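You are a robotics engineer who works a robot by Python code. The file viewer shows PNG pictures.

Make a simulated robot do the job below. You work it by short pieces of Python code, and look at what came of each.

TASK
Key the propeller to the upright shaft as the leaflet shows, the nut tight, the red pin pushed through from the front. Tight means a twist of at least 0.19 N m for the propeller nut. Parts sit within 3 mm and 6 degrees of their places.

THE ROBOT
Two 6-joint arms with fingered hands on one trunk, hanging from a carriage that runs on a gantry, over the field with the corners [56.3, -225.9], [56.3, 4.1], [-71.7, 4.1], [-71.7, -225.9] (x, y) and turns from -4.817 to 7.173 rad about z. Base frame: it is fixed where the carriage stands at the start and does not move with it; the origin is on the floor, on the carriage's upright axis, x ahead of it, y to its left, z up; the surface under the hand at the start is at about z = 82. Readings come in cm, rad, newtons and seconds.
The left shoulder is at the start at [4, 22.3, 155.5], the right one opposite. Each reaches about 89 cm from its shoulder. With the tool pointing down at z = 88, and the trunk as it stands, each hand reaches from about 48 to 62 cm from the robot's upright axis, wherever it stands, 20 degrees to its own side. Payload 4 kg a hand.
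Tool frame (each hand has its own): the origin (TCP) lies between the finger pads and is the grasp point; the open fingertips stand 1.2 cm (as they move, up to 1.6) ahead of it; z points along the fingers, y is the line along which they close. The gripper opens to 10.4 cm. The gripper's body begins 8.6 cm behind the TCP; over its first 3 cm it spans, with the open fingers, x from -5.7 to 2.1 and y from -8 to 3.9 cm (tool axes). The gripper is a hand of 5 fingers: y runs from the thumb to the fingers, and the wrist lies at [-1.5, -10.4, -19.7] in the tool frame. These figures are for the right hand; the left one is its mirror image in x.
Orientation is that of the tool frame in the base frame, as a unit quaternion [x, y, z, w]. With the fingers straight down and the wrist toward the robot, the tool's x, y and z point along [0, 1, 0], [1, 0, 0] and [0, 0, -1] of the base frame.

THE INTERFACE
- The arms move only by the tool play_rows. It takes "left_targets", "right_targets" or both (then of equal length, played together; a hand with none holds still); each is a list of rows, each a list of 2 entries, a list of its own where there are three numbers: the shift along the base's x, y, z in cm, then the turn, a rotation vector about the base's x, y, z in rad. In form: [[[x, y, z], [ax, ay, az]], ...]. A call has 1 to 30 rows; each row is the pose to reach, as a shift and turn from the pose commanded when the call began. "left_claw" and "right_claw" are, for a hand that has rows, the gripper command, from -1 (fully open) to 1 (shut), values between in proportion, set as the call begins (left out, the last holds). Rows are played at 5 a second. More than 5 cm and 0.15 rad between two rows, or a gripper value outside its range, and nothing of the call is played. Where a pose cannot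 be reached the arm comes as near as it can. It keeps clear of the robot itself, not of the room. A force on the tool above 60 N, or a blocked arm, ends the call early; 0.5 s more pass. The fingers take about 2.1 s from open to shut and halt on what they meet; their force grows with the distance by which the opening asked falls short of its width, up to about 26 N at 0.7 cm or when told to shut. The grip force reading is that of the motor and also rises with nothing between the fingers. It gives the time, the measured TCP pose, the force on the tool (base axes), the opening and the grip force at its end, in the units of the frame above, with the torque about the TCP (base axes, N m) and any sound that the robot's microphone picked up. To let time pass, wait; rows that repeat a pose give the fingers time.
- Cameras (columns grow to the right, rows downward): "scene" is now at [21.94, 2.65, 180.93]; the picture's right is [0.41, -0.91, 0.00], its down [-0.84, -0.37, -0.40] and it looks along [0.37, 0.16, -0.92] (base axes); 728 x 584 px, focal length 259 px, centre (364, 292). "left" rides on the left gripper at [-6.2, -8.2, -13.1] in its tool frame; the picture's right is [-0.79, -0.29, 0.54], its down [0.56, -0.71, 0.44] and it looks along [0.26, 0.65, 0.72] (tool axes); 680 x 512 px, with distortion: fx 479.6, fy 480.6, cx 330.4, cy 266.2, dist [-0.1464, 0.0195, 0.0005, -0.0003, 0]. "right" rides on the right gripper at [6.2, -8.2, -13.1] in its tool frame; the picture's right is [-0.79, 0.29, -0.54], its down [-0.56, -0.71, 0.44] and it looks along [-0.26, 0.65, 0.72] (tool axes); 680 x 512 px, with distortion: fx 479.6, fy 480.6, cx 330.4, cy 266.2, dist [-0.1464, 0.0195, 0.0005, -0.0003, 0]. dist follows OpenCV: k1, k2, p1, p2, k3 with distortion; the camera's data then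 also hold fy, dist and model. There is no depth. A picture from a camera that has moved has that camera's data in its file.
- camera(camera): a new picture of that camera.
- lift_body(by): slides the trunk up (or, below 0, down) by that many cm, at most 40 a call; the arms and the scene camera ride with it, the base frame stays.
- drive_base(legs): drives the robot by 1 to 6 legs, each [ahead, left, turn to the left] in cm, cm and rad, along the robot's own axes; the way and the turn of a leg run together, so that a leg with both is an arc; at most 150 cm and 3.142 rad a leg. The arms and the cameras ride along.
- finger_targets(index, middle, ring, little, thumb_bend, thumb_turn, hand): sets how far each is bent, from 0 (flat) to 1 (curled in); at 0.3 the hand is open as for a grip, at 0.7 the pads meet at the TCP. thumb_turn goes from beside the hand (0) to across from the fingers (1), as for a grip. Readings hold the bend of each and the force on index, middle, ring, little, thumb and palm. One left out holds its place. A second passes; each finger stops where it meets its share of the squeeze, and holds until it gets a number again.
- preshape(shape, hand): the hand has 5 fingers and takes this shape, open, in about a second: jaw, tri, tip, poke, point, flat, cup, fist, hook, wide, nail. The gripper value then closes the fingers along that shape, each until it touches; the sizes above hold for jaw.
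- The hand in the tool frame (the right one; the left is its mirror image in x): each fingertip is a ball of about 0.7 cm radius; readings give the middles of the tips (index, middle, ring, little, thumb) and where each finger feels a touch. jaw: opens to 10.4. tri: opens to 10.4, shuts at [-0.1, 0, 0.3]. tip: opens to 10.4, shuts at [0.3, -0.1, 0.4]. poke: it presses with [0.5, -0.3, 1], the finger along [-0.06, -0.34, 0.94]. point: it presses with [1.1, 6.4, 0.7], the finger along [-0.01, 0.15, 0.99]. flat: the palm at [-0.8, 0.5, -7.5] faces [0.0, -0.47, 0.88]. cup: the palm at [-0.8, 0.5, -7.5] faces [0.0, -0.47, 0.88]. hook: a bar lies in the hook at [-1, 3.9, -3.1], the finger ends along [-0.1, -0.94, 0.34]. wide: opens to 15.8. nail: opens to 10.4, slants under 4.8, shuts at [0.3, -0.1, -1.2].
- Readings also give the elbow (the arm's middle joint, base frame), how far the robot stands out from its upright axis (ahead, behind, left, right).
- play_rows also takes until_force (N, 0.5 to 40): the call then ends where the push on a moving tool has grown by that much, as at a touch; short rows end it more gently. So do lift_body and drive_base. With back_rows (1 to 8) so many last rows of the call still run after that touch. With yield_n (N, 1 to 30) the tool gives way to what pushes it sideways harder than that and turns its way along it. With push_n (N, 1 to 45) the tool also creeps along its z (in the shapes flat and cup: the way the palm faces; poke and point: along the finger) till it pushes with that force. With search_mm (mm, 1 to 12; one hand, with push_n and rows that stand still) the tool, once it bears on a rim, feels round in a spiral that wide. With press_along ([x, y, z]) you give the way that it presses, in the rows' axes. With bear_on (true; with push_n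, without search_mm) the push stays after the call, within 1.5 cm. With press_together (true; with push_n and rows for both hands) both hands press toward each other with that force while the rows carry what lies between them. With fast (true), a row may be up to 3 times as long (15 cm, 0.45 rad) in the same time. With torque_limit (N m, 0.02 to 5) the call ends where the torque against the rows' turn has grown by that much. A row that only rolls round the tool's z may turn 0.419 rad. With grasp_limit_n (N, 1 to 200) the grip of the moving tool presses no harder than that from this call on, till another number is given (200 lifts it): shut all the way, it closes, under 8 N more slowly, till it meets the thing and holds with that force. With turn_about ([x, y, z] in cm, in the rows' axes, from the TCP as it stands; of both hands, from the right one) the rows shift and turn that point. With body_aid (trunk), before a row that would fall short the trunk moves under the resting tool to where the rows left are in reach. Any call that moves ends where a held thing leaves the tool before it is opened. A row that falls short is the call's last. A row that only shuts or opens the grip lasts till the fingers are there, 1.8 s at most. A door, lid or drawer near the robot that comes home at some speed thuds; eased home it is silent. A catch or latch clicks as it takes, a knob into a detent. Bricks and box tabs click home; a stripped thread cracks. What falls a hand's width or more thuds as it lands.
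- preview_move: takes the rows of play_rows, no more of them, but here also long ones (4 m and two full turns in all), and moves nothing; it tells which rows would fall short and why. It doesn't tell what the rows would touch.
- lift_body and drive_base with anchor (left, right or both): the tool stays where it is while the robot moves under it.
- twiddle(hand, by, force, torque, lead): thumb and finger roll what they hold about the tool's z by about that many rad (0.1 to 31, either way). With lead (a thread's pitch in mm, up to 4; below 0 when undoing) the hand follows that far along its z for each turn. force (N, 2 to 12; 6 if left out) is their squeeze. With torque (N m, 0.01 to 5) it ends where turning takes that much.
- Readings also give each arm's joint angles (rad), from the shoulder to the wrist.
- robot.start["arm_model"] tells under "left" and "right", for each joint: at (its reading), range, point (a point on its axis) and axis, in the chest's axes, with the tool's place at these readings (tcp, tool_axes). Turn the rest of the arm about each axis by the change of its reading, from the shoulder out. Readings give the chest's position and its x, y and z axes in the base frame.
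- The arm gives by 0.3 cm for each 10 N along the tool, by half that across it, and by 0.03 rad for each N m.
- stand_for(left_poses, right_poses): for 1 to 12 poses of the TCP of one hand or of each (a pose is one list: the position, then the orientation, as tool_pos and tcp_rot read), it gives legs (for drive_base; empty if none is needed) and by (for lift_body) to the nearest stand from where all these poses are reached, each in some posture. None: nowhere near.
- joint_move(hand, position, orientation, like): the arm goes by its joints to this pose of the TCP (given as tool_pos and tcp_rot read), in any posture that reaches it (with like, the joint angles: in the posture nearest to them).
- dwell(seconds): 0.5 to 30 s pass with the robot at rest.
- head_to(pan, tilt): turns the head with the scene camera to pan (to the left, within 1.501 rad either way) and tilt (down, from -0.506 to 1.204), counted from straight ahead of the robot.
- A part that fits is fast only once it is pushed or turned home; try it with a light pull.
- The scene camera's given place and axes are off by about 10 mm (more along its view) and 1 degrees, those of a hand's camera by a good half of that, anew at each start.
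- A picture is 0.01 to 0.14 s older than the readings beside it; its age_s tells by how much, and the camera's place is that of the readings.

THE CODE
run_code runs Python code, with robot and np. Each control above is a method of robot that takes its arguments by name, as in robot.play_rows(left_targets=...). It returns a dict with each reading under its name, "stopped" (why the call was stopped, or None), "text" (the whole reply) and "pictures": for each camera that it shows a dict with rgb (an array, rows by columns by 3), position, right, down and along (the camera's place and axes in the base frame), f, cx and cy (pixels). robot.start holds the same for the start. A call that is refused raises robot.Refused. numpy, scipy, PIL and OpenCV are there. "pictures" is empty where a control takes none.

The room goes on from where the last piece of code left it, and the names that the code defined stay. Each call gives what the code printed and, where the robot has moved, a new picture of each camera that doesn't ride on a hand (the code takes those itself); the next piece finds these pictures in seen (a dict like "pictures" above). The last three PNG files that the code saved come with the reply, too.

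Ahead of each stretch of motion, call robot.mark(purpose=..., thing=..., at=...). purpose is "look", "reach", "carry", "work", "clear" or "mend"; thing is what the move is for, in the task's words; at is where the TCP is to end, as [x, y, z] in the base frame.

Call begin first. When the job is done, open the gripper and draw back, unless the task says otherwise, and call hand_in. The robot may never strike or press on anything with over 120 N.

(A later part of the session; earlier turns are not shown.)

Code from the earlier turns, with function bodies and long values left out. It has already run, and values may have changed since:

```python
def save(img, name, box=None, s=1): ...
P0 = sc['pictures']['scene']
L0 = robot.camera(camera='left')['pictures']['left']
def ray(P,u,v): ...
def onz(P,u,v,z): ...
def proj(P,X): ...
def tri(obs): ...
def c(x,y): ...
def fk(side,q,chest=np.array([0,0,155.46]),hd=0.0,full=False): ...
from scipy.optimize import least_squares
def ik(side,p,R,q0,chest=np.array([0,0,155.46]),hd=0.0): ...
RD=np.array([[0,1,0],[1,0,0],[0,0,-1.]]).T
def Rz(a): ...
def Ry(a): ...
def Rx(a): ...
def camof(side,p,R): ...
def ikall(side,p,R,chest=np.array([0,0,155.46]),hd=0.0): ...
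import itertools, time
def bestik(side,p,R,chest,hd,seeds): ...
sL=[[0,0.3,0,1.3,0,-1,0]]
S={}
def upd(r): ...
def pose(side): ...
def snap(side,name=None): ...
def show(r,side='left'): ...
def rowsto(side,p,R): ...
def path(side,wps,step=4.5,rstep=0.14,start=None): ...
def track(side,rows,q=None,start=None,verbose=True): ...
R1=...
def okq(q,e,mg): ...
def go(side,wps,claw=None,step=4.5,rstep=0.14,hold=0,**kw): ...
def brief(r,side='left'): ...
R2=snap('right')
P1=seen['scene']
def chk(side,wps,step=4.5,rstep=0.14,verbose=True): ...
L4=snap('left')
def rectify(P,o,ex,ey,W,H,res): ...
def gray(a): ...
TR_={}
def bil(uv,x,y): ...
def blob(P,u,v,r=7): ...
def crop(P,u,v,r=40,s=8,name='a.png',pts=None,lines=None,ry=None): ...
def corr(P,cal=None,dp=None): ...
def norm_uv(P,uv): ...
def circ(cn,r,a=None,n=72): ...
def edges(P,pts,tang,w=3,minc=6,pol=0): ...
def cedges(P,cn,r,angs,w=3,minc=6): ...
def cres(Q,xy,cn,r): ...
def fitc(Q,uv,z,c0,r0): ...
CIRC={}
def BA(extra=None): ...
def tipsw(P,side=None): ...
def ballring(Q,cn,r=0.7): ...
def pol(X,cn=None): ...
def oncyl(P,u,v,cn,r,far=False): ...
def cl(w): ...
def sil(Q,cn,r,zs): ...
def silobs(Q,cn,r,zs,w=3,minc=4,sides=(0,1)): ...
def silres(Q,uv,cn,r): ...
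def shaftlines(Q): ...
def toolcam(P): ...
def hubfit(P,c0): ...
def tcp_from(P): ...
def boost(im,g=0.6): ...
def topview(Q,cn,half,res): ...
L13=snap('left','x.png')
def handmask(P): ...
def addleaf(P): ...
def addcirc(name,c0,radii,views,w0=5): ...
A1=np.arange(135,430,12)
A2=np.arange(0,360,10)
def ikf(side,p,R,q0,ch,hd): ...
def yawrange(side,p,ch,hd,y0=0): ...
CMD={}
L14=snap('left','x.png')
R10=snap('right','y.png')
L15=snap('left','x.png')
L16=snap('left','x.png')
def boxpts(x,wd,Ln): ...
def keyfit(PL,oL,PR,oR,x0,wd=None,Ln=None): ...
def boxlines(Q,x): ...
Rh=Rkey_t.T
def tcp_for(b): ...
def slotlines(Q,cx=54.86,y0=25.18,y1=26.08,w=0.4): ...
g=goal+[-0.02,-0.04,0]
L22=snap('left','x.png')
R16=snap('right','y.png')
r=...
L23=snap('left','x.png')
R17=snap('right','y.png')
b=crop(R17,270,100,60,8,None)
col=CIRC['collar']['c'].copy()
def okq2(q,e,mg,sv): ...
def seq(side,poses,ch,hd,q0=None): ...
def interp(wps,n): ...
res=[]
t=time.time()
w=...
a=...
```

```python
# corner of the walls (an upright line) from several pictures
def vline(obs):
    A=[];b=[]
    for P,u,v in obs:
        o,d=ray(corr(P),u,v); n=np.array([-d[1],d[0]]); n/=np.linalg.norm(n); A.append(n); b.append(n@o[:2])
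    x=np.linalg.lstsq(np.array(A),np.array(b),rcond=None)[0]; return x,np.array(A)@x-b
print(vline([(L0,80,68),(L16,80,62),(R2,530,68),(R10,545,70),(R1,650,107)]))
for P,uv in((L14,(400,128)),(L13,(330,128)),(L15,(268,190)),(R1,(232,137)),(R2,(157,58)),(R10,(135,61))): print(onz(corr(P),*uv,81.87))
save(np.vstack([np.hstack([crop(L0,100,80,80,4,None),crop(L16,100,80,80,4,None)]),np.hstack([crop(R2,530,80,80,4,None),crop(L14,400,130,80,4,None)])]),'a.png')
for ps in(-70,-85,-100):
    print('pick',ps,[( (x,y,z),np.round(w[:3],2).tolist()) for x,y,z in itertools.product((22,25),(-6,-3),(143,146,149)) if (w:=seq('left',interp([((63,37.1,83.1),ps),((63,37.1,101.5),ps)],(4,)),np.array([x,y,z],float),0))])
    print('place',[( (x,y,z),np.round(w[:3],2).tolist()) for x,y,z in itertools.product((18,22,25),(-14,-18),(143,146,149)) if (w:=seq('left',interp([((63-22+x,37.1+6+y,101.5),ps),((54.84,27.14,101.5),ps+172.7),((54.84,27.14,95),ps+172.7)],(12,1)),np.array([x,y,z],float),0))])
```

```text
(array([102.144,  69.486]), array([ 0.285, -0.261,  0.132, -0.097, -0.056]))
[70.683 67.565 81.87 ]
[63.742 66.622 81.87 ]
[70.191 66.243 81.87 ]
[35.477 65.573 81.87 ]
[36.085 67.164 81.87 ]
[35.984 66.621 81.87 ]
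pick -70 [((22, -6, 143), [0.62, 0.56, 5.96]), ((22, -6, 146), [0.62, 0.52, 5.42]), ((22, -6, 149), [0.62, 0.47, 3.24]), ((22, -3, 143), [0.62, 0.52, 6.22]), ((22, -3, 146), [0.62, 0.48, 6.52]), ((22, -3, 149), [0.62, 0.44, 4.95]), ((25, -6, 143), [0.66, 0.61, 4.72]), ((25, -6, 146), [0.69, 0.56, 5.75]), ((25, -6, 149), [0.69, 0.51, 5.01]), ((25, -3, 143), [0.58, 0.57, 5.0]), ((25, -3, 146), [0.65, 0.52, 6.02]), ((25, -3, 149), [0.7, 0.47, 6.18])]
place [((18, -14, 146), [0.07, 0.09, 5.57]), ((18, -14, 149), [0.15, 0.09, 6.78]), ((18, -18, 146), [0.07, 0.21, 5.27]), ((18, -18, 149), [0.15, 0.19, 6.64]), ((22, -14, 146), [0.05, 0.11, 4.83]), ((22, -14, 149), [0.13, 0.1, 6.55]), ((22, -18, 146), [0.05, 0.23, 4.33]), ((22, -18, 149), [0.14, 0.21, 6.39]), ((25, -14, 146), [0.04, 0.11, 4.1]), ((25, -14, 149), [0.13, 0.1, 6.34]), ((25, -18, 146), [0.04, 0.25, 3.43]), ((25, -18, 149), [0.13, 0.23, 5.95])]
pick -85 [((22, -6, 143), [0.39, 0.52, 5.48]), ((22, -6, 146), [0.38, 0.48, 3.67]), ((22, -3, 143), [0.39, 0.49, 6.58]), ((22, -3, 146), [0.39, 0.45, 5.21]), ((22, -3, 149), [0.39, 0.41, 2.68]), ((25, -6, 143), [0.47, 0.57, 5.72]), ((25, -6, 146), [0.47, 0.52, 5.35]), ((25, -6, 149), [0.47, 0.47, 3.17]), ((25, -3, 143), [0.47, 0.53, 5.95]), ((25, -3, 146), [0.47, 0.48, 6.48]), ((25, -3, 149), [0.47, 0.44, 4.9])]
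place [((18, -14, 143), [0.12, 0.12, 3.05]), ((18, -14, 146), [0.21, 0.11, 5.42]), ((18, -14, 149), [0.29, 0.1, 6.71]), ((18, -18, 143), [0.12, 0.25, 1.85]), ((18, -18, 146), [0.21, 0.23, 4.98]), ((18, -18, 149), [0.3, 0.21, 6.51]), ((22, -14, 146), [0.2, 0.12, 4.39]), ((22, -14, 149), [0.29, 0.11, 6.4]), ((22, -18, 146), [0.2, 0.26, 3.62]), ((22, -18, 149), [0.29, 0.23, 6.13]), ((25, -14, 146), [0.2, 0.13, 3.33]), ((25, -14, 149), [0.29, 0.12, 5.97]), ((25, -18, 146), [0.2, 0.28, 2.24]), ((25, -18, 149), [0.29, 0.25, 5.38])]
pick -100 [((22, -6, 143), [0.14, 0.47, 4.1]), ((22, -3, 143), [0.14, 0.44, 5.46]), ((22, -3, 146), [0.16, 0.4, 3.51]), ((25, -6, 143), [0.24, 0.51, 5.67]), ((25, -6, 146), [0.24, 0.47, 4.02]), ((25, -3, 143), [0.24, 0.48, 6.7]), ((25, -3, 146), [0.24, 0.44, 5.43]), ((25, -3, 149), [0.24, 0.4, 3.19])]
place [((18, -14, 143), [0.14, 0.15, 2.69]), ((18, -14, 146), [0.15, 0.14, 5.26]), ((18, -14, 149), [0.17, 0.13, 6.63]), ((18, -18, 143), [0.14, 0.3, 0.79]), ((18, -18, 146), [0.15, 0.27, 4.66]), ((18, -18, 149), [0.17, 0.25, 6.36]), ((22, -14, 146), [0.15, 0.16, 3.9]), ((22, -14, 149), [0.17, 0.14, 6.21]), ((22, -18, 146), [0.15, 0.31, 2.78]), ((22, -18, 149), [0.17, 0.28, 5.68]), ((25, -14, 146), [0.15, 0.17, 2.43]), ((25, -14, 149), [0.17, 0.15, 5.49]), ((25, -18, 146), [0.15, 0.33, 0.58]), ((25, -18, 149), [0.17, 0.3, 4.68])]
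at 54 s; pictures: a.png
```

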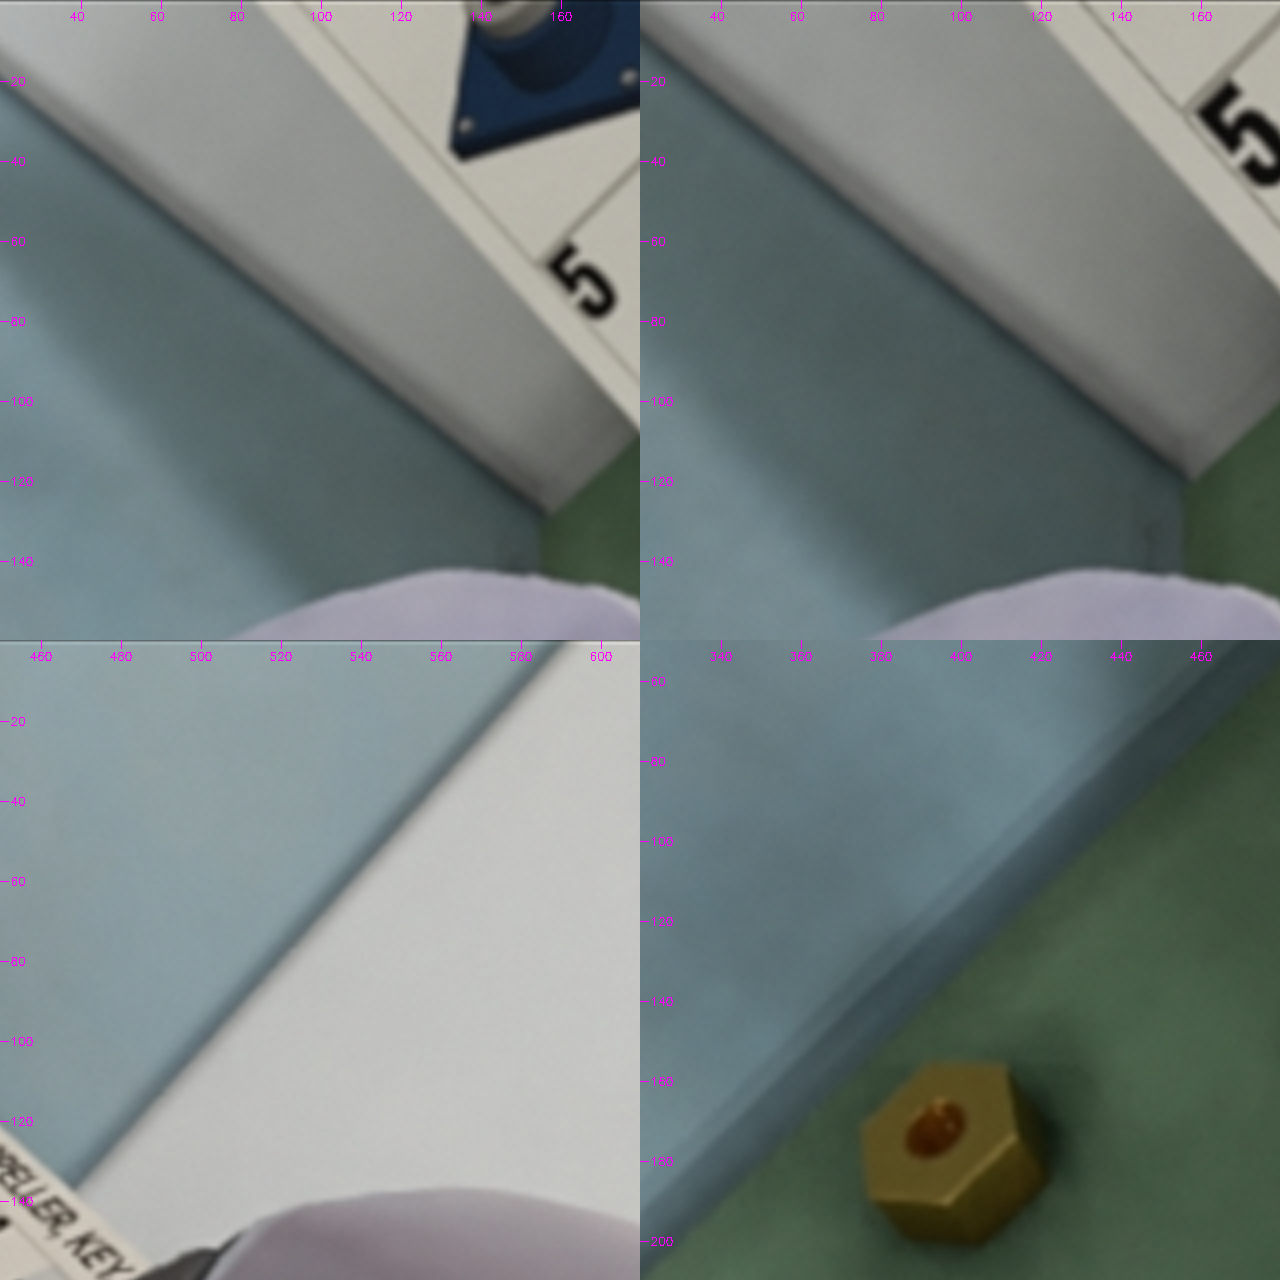

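```python
pR,RR=pose('right'); q=np.array(S['right_joint angles'])
for z in(155.5,152,149,146,143):
    q,e,mg,sv=ikf('right',pR,RR,q,np.array([22.12,-6,z]),0); print(z,q,round(e,2),round(mg,2),round(sv,1))
print(robot.preview_move(right_targets=[[[0,0,4.75],[0,0,0]],[[0,0,9.5],[0,0,0]]])['text'].split('\n')[0])
print('peg',tri([(corr(L4),113,56),(P1,470,425)]), onz(corr(L4),162,98,83), onz(P0,553,384,83))
# left hand way, written for the trunk at 146 and tested in today's frame (+9.5)
Rc=Rz(-85)@RD
W=[((55,26,102.5+9.5),Rz(15)@RD),((62,36,102+9.5),Rz(-45)@RD),((63.5,37.6,95+9.5),Rc),((63,37.1,83.1+9.5),Rc)]
chk('left',W)
```

```text
155.5 [-0.178  0.078  0.     1.803  1.143 -1.427 -1.435] 0.0 0.48 9.2
152 [-0.195  0.087  0.     1.928  1.139 -1.468 -1.335] 0.0 0.49 8.9
149 [-0.201  0.097  0.     2.026  1.141 -1.503 -1.249] 0.0 0.49 8.5
146 [-0.199  0.11   0.     2.117  1.147 -1.536 -1.162] 0.0 0.4 8.0
143 [-0.189  0.125  0.     2.201  1.158 -1.567 -1.073] 0.0 0.31 7.5
every row is in reach
peg (array([ 51.084, -44.038,  94.588]), [array([ 6.7, -6.7]), array([ 0.9, -3.9])]) [ 52.945 -54.984  83.   ] [ 55.963 -56.104  83.   ]
    [ 55.   25.9 101.9] [-0.49  0.09  0.    2.02 -0.18 -0.88  0.45] 0.0 0.49
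    [ 55.   26.  105.2] [-0.49  0.11  0.    2.14 -0.15 -1.01  0.42] 0.0 0.38
    [ 55.   26.  108.6] [-0.48  0.13  0.    2.25 -0.12 -1.15  0.39] 0.0 0.27
    [ 55.  26. 112.] [-0.45  0.16  0.    2.34 -0.08 -1.29  0.37] 0.0 0.17
    [ 55.9  27.2 111.9] [-0.46  0.34  0.    2.33  0.08 -1.23  0.38] 0.0 0.18
    [ 56.8  28.5 111.9] [-0.48  0.52  0.    2.31  0.24 -1.14  0.37] 0.0 0.21
    [ 57.6  29.8 111.8] [-0.5   0.68  0.    2.27  0.39 -1.03  0.34] 0.0 0.25
    [ 58.5  31.  111.8] [-0.5   0.83  0.    2.22  0.55 -0.92  0.25] 0.0 0.29
    [ 59.4  32.2 111.7] [-0.49  0.94  0.    2.17  0.73 -0.83  0.11] 0.0 0.35
    [ 60.2  33.5 111.6] [-0.45  1.01  0.    2.1   0.94 -0.8  -0.1 ] 0.0 0.41
    [ 61.1  34.8 111.6] [-0.38  1.04  0.    2.03  1.15 -0.83 -0.36] 0.0 0.49
    [ 62.   36.  111.5] [-0.28  1.03  0.    1.94  1.32 -0.93 -0.6 ] 0.0 0.58
    [ 62.3  36.3 110.1] [-0.18  0.95  0.    1.84  1.39 -1.07 -0.84] 0.0 0.68
    [ 62.6  36.6 108.7] [-0.09  0.87  0.    1.73  1.41 -1.22 -1.04] 0.0 0.78
    [ 62.9  37.  107.3] [ 0.    0.8   0.    1.62  1.4  -1.36 -1.22] 0.0 0.64
    [ 63.2  37.3 105.9] [ 0.09  0.73  0.    1.5   1.36 -1.5  -1.4 ] 0.0 0.51
    [ 63.5  37.6 104.5] [ 0.19  0.67  0.    1.37  1.3  -1.61 -1.58] 0.0 0.39
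    [ 63.3  37.4 100.5] [ 0.22  0.6   0.    1.23  1.23 -1.58 -1.69] 0.0 0.42
    [63.2 37.3 96.6] [ 0.28  0.54  0.    1.05  1.16 -1.53 -1.81] 0.0 0.47
    [63.  37.1 92.6] [ 0.38  0.48  0.    0.78  1.09 -1.46 -1.98] 0.0 0.54
20 every row is in reach
at 54 s; pictures: scene
```

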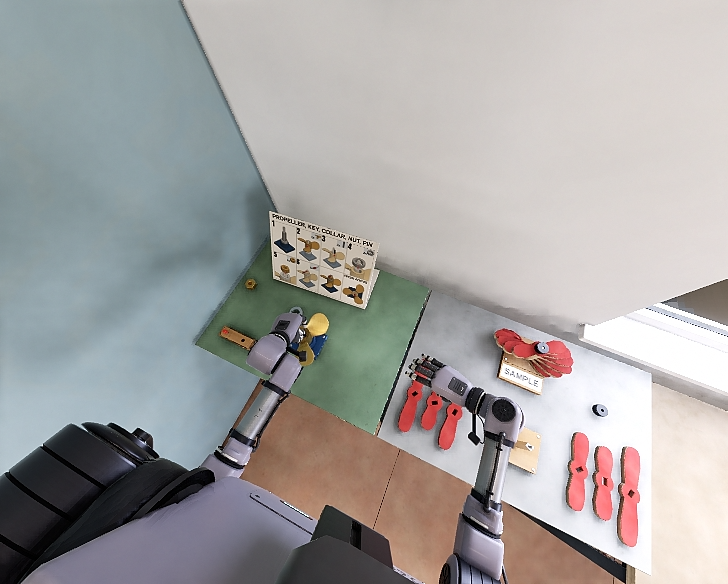

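```python
robot.mark(purpose='reach',thing='collar',at=[63.6,37.6,93])
r=go('left',[((55.2,26,102.6),Rz(15)@RD),((60,33,103),Rz(-30)@RD),((63.6,37.6,102.5),Rc)],step=3); brief(r)
L24=snap('left','x.png')
r=upd(robot.preshape(shape='tri',hand='left'))
r=upd(robot.lift_body(by=-9.5,anchor='right')); CMD={}; brief(r); brief(r,'right'); print(r['chest position'])
L25=snap('left','y.png'); R18=snap('right','z.png')
```

```text
stopped: None | t 57.8 pos [ 63.63  37.68 102.45] ypr [-85.1   0.    0. ] F [-0.3, 0.0, 0.0] T [-0.01, 0.04, 0.0] w 2.25 g 0.2 ff [0.0, 0.0, 0.0, 0.1, 0.0, 0.1] q [0.216, 0.625, 0.0, 1.288, 1.251, -1.604, -1.644]
    left joints allow a turn about the tool's z of : [0.698, -4.014]
stopped: None | t 60.9 pos [63.75 37.53 92.86] ypr [-85.    0.1   0. ] F [-0.6, 0.2, -1.3] T [-0.01, -0.02, -0.01] w 9.91 g 0.1 ff [0.0, 0.0, 0.0, 0.0, 0.1, 0.0] q [0.216, 0.623, 0.0, 1.286, 1.248, -1.602, -1.642]
stopped: None | t 60.9 pos [ 55.96 -15.9  100.91] ypr [ 80.2 -24.9  -0.2] F [0.0, 0.0, 0.3] T [0.0, -0.01, -0.01] w 10.37 g 0.0 ff [0.0, 0.0, 0.1, 0.1, 0.0, 0.0] q [-0.195, 0.112, 0.0, 2.114, 1.148, -1.536, -1.162]
[21.96, -5.89, 146.15]
at 61 s; pictures: scene, x.png, y.png, z.png
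```

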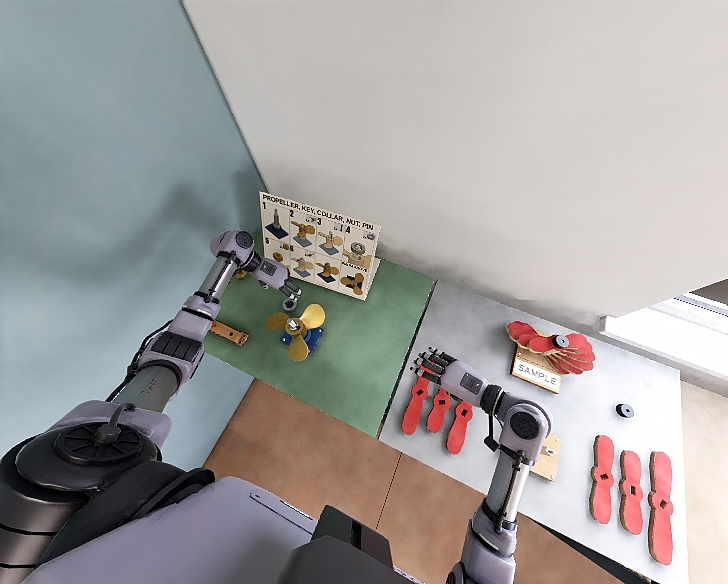

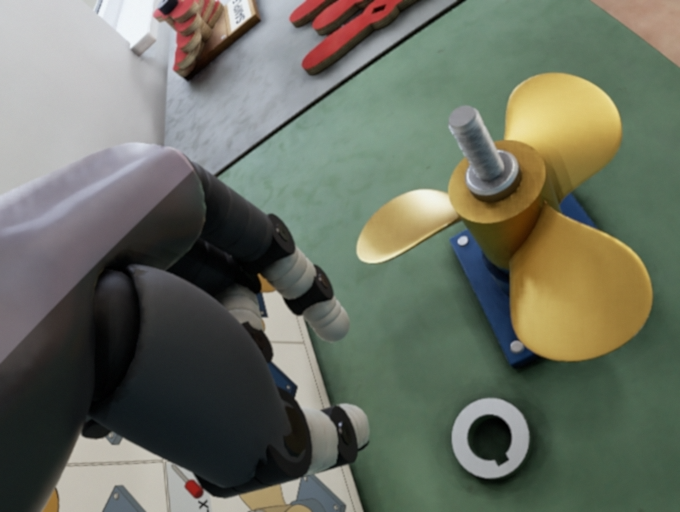

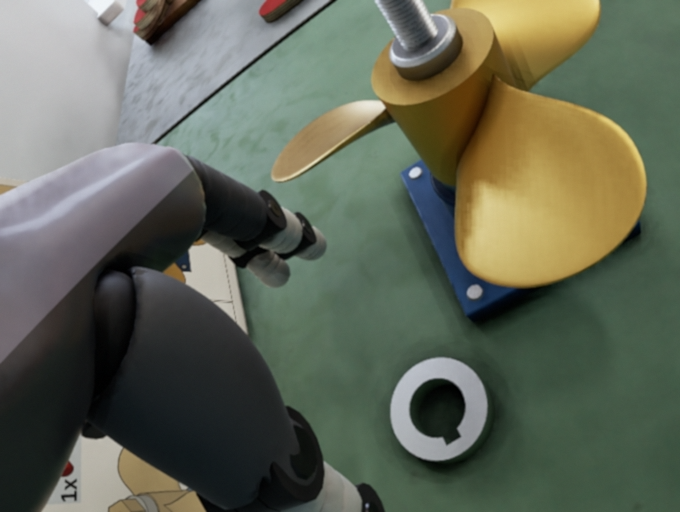

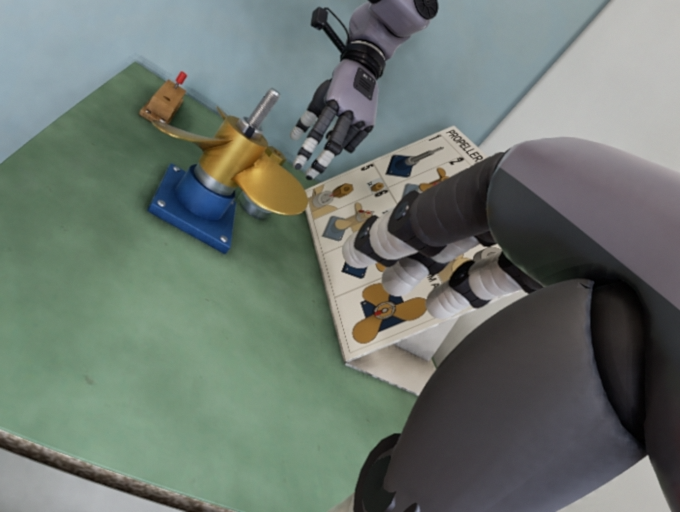

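```python
for P in(L24,L25):
    Q=corr(P)
    for ri,(r0,angs) in enumerate(((1.488,A1),(2.618,A2))):
        cc=col.copy(); uv=cedges(Q,cc,r0,angs,5); x,sd=fitc(Q,uv,col[2],cc,r0); cc[:2]=x[:2]; uv=cedges(Q,cc,x[2],angs,2); print(x,sd)
        CIRC['collar']['obs'].append((P['id'],ri,uv))
TR_['boltBR']+=[(L24['id'],*blob(L24,463,241,8),0.5),(L25['id'],*blob(L25,415,173,9),0.5)]
TR_['boltBL']+=[(L24['id'],*blob(L24,517,346,8),0.5),(L25['id'],*blob(L25,475,292,10),0.5)]
CIRC['hub2']['obs']+=[(L24['id'],0,cedges(corr(L24),[54.84,27.12,93.88],2.81,np.r_[np.arange(-40,90,8)],3,3))]
BA(extra=lambda cal,Q,X:np.array([(X['keybase'][2]-85.0)/0.05]))
col=CIRC['collar']['c'].copy()
a=crop(L25,440,410,60,8,None,lines=[proj(corr(L25),circ(col-[0,0,1.4],2.618))]); save(a,'a.png')
```

```text
[63.115 37.132  1.488] 0.1226940194077971
[63.109 37.138  2.621] 0.10552954152370876
[63.046 37.149  1.498] 0.1166971205290172
[63.042 37.148  2.614] 0.09629133813644479
rms 0.4170844425430777
left [ 0.116 -0.541 -0.353] [-0.525 -0.071 -0.469] sd [0.049 0.041 0.055] [0.057 0.055 0.048]
right [-0.469 -0.637  0.977] [-0.046  0.154  0.244] sd [0.074 0.09  0.07 ] [0.077 0.066 0.074]
hub [51.964  9.22  87.988] [1.509 2.817] sd [0.024 0.029 0.071]
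collar [63.045 37.112 83.362] [1.492 2.618] sd [0.021 0.021 0.067]
hub2 [54.856 27.155 93.945] [2.815] sd [0.019 0.02  0.072]
boltFL [50.734 32.163 83.297] [0.098 0.038 0.13 ]
boltFR [50.909 22.052 83.124] [0.084 0.055 0.116]
boltBL [58.833 32.164 83.255] [0.025 0.024 0.072]
boltBR [58.864 22.124 83.197] [0.027 0.025 0.076]
tabFR [35.804 -9.008 81.685] [0.315 0.632 0.518]
keytop [44.828 49.227 89.67 ] [0.043 0.047 0.084]
keybase [44.797 49.182 84.984] [0.037 0.042 0.047]
pintop [44.786 56.298 87.896] [0.093 0.233 0.154]
blk [46.566 46.706 85.01 ] [0.056 0.043 0.103]
stud [54.852 27.236 99.356] [0.033 0.038 0.08 ]
nut [66.366 61.092 84.027] [0.06  0.134 0.121]
scr1 [46.016 45.631 82.727] [0.041 0.04  0.099]
scr2 [43.587 45.653 82.612] [0.038 0.039 0.1  ]
slot1 [55.268 25.234 93.94 ] [0.026 0.034 0.1  ]
slot2 [54.451 25.239 93.927] [0.025 0.034 0.099]
{0: ([-0.02, -0.02, -0.02], [-0.02, 0.08, -0.1]), 1: ([-0.01, -0.02, 0.0], [-0.03, 0.01, -0.01]), 2: ([0.0, 0.03, 0.0], [0.0, -0.02, -0.01]), 3: ([0.03, 0.01, 0.03], [0.03, -0.05, 0.01]), 4: ([0.01, 0.04, -0.04], [0.09, 0.05, 0.05]), 5: ([-0.02, -0.02, 0.0], [0.06, 0.02, -0.03]), 6: ([0.06, -0.01, 0.03], [-0.04, -0.1, 0.04]), 7: ([0.06, -0.02, -0.01], [-0.0, -0.05, 0.02]), 9: ([-0.05, 0.03, -0.01], [0.02, 0.04, -0.02]), 15: ([0.01, -0.0, 0.01], [-0.01, -0.03, 0.05]), 17: ([0.04, -0.05, 0.01], [-0.01, -0.07, -0.03]), 22: ([0.01, -0.01, 0.04], [0.07, -0.09, 0.03]), 24: ([0.02, 0.05, -0.03], [0.04, -0.01, 0.0]), 25: ([-0.01, 0.01, -0.01], [-0.02, 0.01, 0.03]), 26: ([-0.02, -0.0, -0.05], [-0.01, 0.13, -0.02]), 27: ([-0.01, -0.01, 0.0], [-0.02, 0.0, 0.01]), 34: ([-0.05, 0.01, 0.07], [0.01, -0.03, 0.06]), 35: ([-0.0, 0.01, -0.0], [-0.02, 0.01, 0.02]), 42: ([-0.03, -0.01, -0.02], [0.0, 0.04, -0.01]), 43: ([0.0, -0.01, -0.0], [0.01,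 -0.01, -0.02])}
at 61 s; pictures: a.png
```

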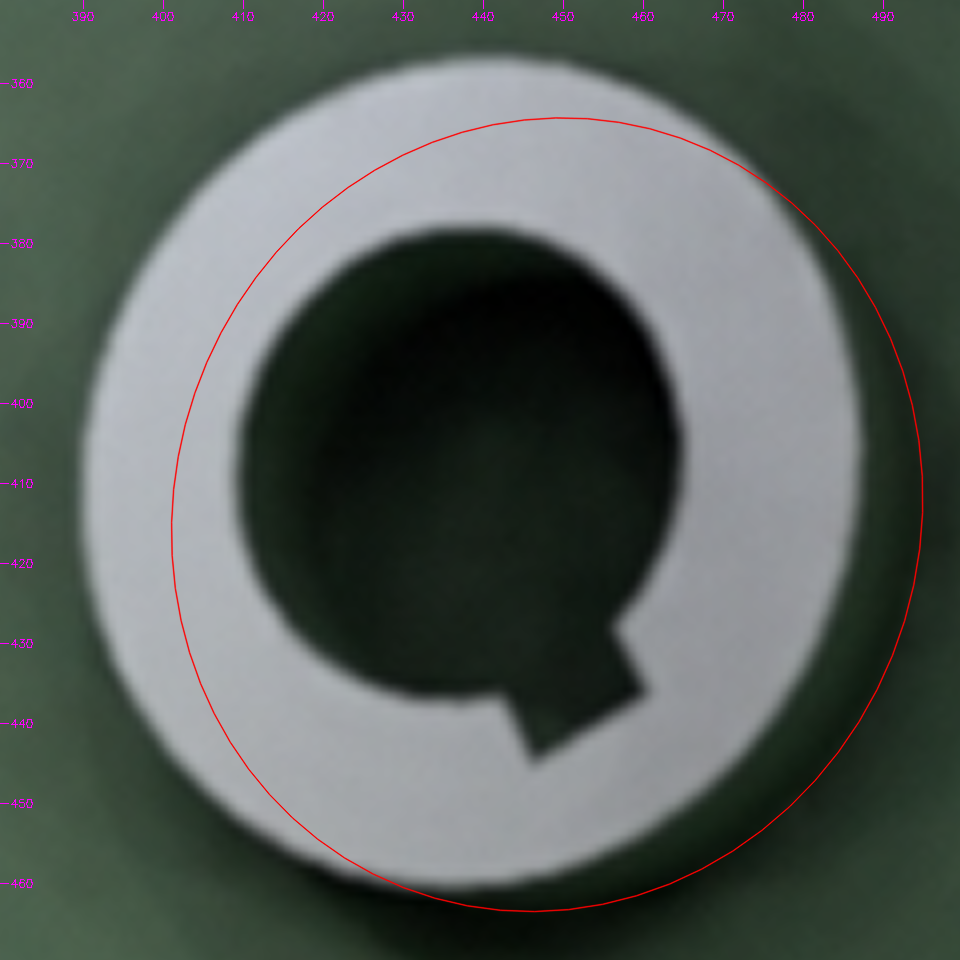

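```python
X=[onz(corr(L25),*p,col[2]) for p in[(446.3,445.5),(461,436.2),(442.3,436.3),(456.2,428)]]; print([pol(x,col).round(2) for x in X],pol(np.mean(X,0),col))
tc=np.array([col[0],col[1],83.25])-Rc@np.array([0.04,-0.1,0])
robot.mark(purpose='reach',thing='collar',at=list(tc))
r=go('left',[(tc+[0.3,0.2,6],Rc),(tc+[0,0,1.0],Rc)],claw=cl(7.0),step=2.0); brief(r); print(r['left_fingertips'])
r=go('left',[(tc,Rc)],step=0.35,until_force=3); brief(r); print(r['left_fingertips'])
L26=snap('left','x.png'); print(tc,tcp_from(L26)[0])
def ringfit(P,c0,r1=1.492,r2=2.618,a1=np.arange(-40,240,10),a2=np.arange(100,290,8)):
    Q=toolcam(P); cc=np.array(c0,float)
    for w in(6,2,2):
        u1=cedges(Q,cc,r1,a1,w,3); u2=cedges(Q,cc,r2,a2,w,3)
        x1,x2=norm_uv(Q,u1),norm_uv(Q,u2)
        f=least_squares(lambda x:np.r_[cres(Q,x1,x,r1),cres(Q,x2,x,r2)],cc,loss='soft_l1',f_scale=0.3); cc=f.x
    return cc,np.std(f.fun),np.vstack([u1,u2])
cc,sd,uv=ringfit(L26,(0,-0.1,-0.1)); print(cc,sd); crop(L26,335,375,85,5,'a.png',pts=uv)
```

```text
[array([ 1.99, 85.15,  0.  ]), array([  1.97, 110.27,   0.  ]), array([ 1.51, 82.16,  0.  ]), array([  1.51, 113.35,   0.  ])] [ 1.694 97.703  0.   ]
stopped: None | t 62.4 pos [62.93 37.05 84.53] ypr [-85.    0.   -0.1] F [0.0, -1.0, 0.1] T [0.0, 0.01, 0.04] w 7.07 g 0.0 ff [0.0, 0.0, 0.0, 0.0, 0.0, 0.0] q [0.337, 0.496, 0.0, 0.885, 1.115, -1.487, -1.916]
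    left joints allow a turn about the tool's z of : [0.349, -4.538]
[[-0.88, 4.18, 0.41], [1.0, 4.24, 0.45], [2.64, -0.74, -5.67], [4.18, -1.07, -6.19], [-0.02, -4.34, 0.32]]
stopped: None | t 63.4 pos [62.95 37.09 83.33] ypr [-85.   -0.1  -0. ] F [-0.5, -0.4, -0.3] T [-0.03, 0.01, 0.01] w 7.06 g 0.0 ff [0.1, 0.0, 0.0, 0.0, 0.0, 0.1] q [0.377, 0.482, 0.0, 0.792, 1.096, -1.464, -1.969]
    left joints allow a turn about the tool's z of : [0.175, -4.363]
[[-0.88, 4.18, 0.41], [1.0, 4.24, 0.45], [2.64, -0.74, -5.67], [4.18, -1.07, -6.19], [-0.02, -4.34, 0.32]]
[63.014 37.009 83.25 ] [62.925 37.019 83.415]
[ 0.04   0.021 -0.097] 0.35781476950671465
at 63 s; pictures: scene, x.png, a.png
```

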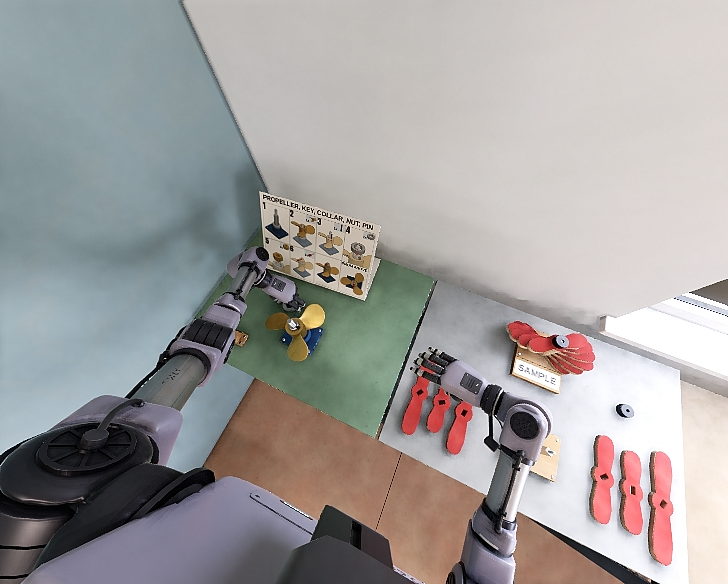

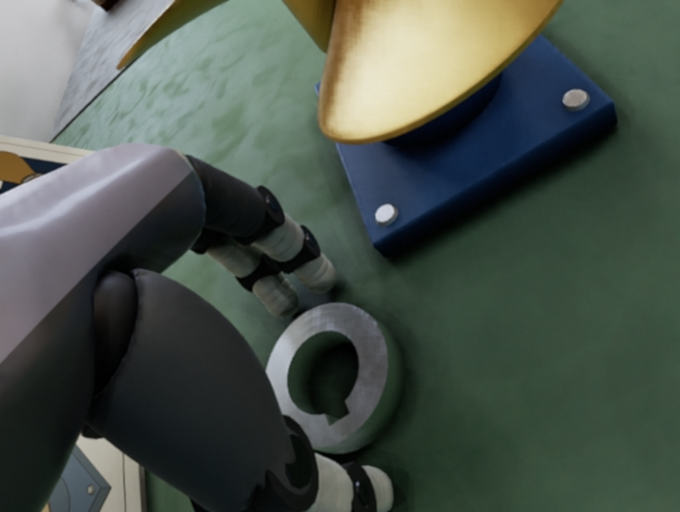

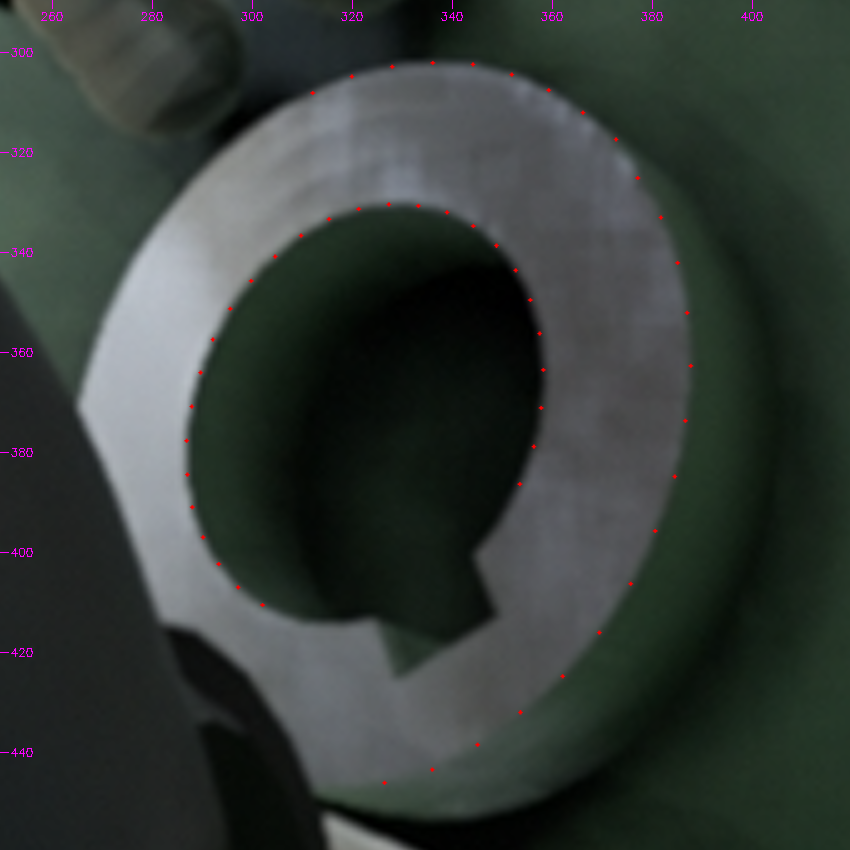

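```python
CMD['left']=(tc,Rc); tc2=tc+[0,-0.08,-0.12]
robot.mark(purpose='reach',thing='collar',at=list(tc2))
r=go('left',[(tc2,Rc)],claw=1.0,hold=5,grasp_limit_n=15); brief(r); print(r['left_fingertips'],r.get('left_touch'))
L27=snap('left','x.png'); cc,sd,uv=ringfit(L27,(0,-0.1,-0.2)); print(cc,sd)
```

```text
stopped: None | t 65.1 pos [62.85 37.12 83.24] ypr [-85.   -0.1  -0. ] F [-0.2, 0.8, 0.1] T [0.02, 0.01, 0.02] w 4.45 g 14.5 ff [5.6, 6.3, 0.0, 0.0, 12.2, 0.1] q [0.38, 0.478, 0.0, 0.785, 1.093, -1.463, -1.972]
    left joints allow a turn about the tool's z of : [0.175, -4.363]
[[-0.72, 2.89, 0.41], [0.98, 2.91, 0.44], [2.57, -0.68, -5.82], [4.17, -1.04, -6.38], [-0.03, -3.17, 0.28]] [[-0.68, 2.44, 0.48], [0.85, 2.41, 0.42], None, None, [0.02, -2.61, 0.22]]
[ 0.008 -0.111 -0.215] 0.5378076406576032
at 65 s; pictures: scene, x.png
```

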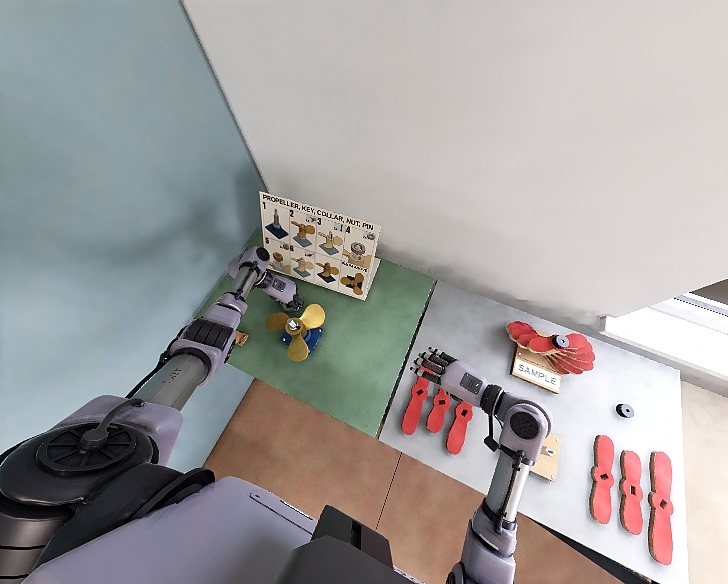

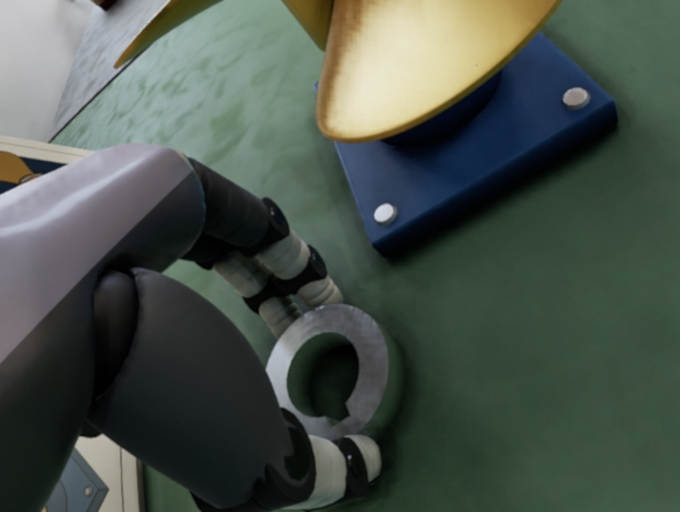

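```python
robot.mark(purpose='carry',thing='collar',at=[54.85,27.16,101.3])
W=[(tc2+[0.1,0.05,1.5],Rc),((63.4,37.3,96),Rc),((61.5,36.7,102),Rz(-45)@RD)]
r=go('left',W,step=3.0); brief(r)
L28=snap('left','x.png'); cc,sd,uv=ringfit(L28,(0,-0.1,-0.2)); print(cc,sd)
r=upd(robot.drive_base(legs=[[0,-9.5,0]])); CMD={}; brief(r); print(r['chest position'])
L29=snap('left','x.png'); cc,sd,uv=ringfit(L29,(0,-0.1,-0.2)); print(cc,sd)
save(boost(crop(L29,335,375,60,8,None,pts=uv)),'a.png')
chk('left',[((54.85,27.16,101.3),Rz(87.3)@RD),((54.85,27.16,95),Rz(87.3)@RD)])
```

```text
stopped: None | t 67.6 pos [ 61.43  36.79 102.1 ] ypr [-45.    0.3  -0. ] F [0.4, -0.9, -1.5] T [0.03, -0.01, -0.01] w 4.31 g 14.6 ff [6.4, 7.8, 0.1, 0.0, 14.2, 0.0] q [-0.311, 1.072, 0.0, 1.93, 1.358, -0.887, -0.613]
    left joints allow a turn about the tool's z of : [1.047, -2.618]
[ 0.05  -0.086 -0.143] 0.6835517034934581
stopped: None | t 68.9 pos [ 61.45  27.14 102.  ] ypr [-45.    0.1   0. ] F [-0.1, -0.3, -1.4] T [0.0, 0.02, 0.0] w 4.31 g 15.1 ff [6.4, 7.8, 0.0, 0.0, 14.2, 0.0] q [-0.309, 1.072, 0.0, 1.929, 1.361, -0.888, -0.618]
[22.01, -15.51, 146.13]
[ 0.032 -0.094 -0.167] 0.645131473618588
    [ 61.1  27.1 102. ] [-0.39  1.09  0.    1.98  1.22 -0.78 -0.4 ] 0.0 0.53
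    [ 60.7  27.1 101.9] [-0.46  1.1   0.    2.03  1.05 -0.71 -0.15] 0.0 0.49
    [ 60.3  27.1 101.9] [-0.51  1.08  0.    2.06  0.85 -0.68  0.1 ] 0.0 0.46
    [ 59.9  27.1 101.8] [-0.54  1.04  0.    2.08  0.67 -0.71  0.31] 0.0 0.43
    [ 59.5  27.1 101.8] [-0.55  0.98  0.    2.11  0.51 -0.77  0.49] 0.0 0.41
    [ 59.1  27.1 101.8] [-0.54  0.91  0.    2.12  0.39 -0.85  0.63] 0.0 0.39
    [ 58.7  27.1 101.7] [-0.53  0.83  0.    2.14  0.28 -0.94  0.74] 0.0 0.37
    [ 58.3  27.1 101.7] [-0.5   0.74  0.    2.15  0.18 -1.05  0.82] 0.0 0.36
    [ 58.   27.2 101.6] [-0.47  0.66  0.    2.16  0.09 -1.15  0.89] 0.0 0.35
    [ 57.6  27.2 101.6] [-0.43  0.57  0.    2.16  0.   -1.24  0.95] 0.0 0.35
    [ 57.2  27.2 101.5] [-0.4   0.49  0.    2.15 -0.08 -1.33  1.01] 0.0 0.36
    [ 56.8  27.2 101.5] [-0.36  0.42  0.    2.14 -0.17 -1.41  1.07] 0.0 0.37
    [ 56.4  27.2 101.5] [-0.33  0.36  0.    2.12 -0.24 -1.49  1.13] 0.0 0.39
    [ 56.   27.2 101.4] [-0.29  0.31  0.    2.1  -0.31 -1.57  1.2 ] 0.0 0.41
    [ 55.6  27.2 101.4] [-0.26  0.27  0.    2.07 -0.37 -1.65  1.28] 0.0 0.36
    [ 55.2  27.2 101.3] [-0.22  0.23  0.    2.05 -0.42 -1.72  1.37] 0.0 0.29
    [ 54.8  27.2 101.3] [-0.19  0.21  0.    2.02 -0.45 -1.8   1.46] 0.0 0.21
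    [54.8 27.2 98.2] [-0.2   0.19  0.    1.93 -0.46 -1.7   1.5 ] 0.0 0.3
    [54.8 27.2 95. ] [-0.21  0.17  0.    1.84 -0.48 -1.61  1.54] 0.0 0.4
19 every row is in reach
at 69 s; pictures: scene, x.png, a.png
```

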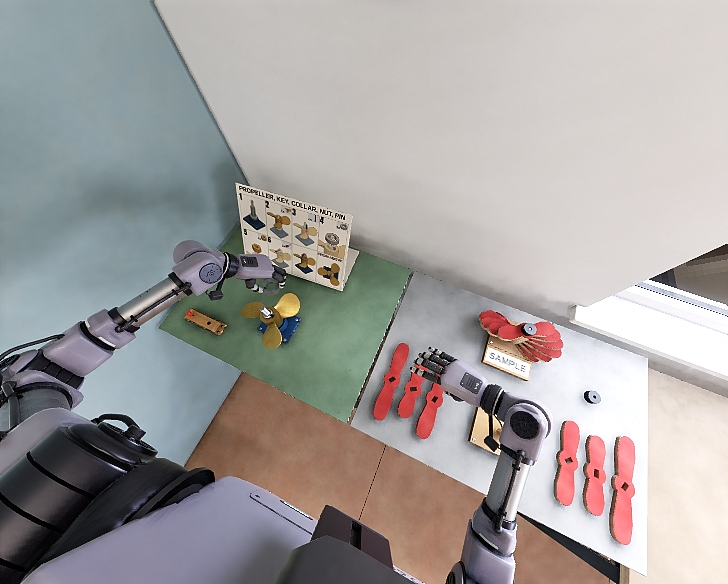

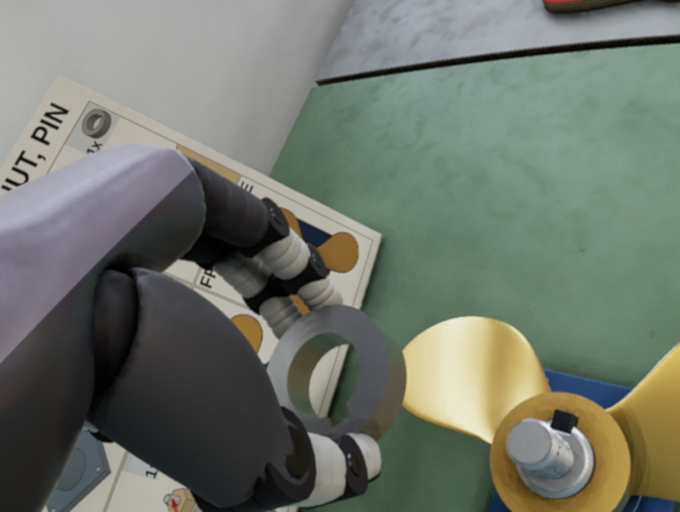

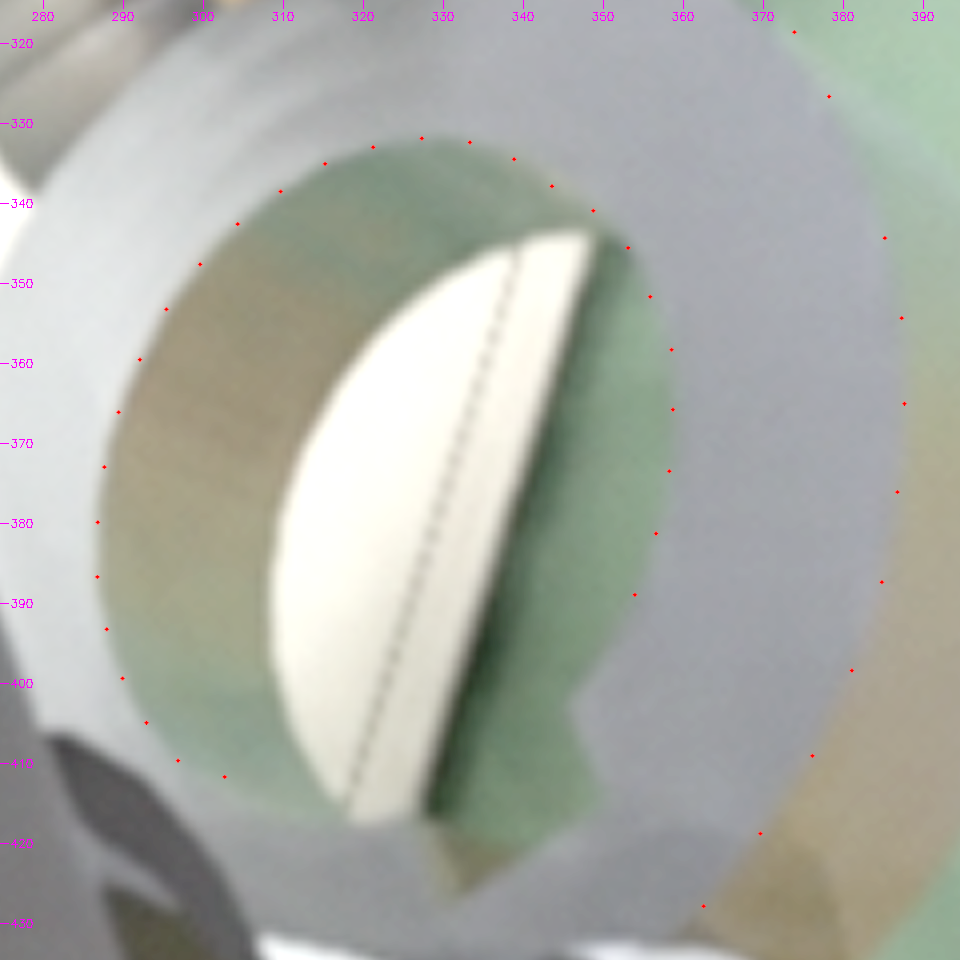

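```python
Qt=toolcam(L29); X=[onz(Qt,*p,cc[2]) for p in[(330.5,428),(350.3,414.5),(326.3,417),(345.7,403)]]; m=np.mean(X,0)-cc
d=RD@m; naz=np.degrees(np.arctan2(d[1],d[0])); print('notch az at yaw 0',naz)
sh=np.array([54.855,27.165,99.36])
kaz=np.degrees(np.arctan2(25.236-27.155,54.86-54.856)); yawc=(kaz-naz)%360; print(kaz,yawc)
Rc2=Rz(yawc)@RD; ct=np.array([0.03,-0.1,-0.17])
def tcp_c(zb): return np.array([sh[0],sh[1],zb+1.4])-Rc2@ct
robot.mark(purpose='carry',thing='collar',at=list(tcp_c(94.0)))
r=go('left',[(tcp_c(100.3)+[0.5,0,0],Rz(yawc-6)@RD),(tcp_c(99.9),Rc2),(tcp_c(99.5),Rc2),(tcp_c(95.7),Rc2)],step=1.3,hold=1); brief(r)
L30=snap('left','x.png'); R19=snap('right','y.png'); print(tcp_c(95.7),tcp_from(L30)[0])
cc,sd,uv=ringfit(L30,ct); print(cc,sd)
a=crop(L30,340,385,70,7,None); b=crop(R19,270,100,49,10,None); save(np.hstack([boost(a,0.7),b]),'a.png')
```

```text
notch az at yaw 0 -175.5451887426929
-89.8805717633483 85.66461697934459
stopped: None | t 73.6 pos [54.87 27.42 96.84] ypr [85.8  0.1 -0.3] F [-0.3, 0.1, -1.1] T [0.0, 0.01, -0.03] w 4.26 g 15.2 ff [7.1, 7.9, 0.0, 0.0, 15.1, 0.1] q [-0.22, 0.195, 0.0, 1.904, -0.456, -1.648, 1.503]
    left joints allow a turn about the tool's z of : [3.665, -0.524]
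[54.892 27.262 96.93 ] [54.871 27.416 96.803]
[ 0.075 -0.02  -0.093] 0.9276105211234538
at 74 s; pictures: scene, x.png, y.png, a.png
```

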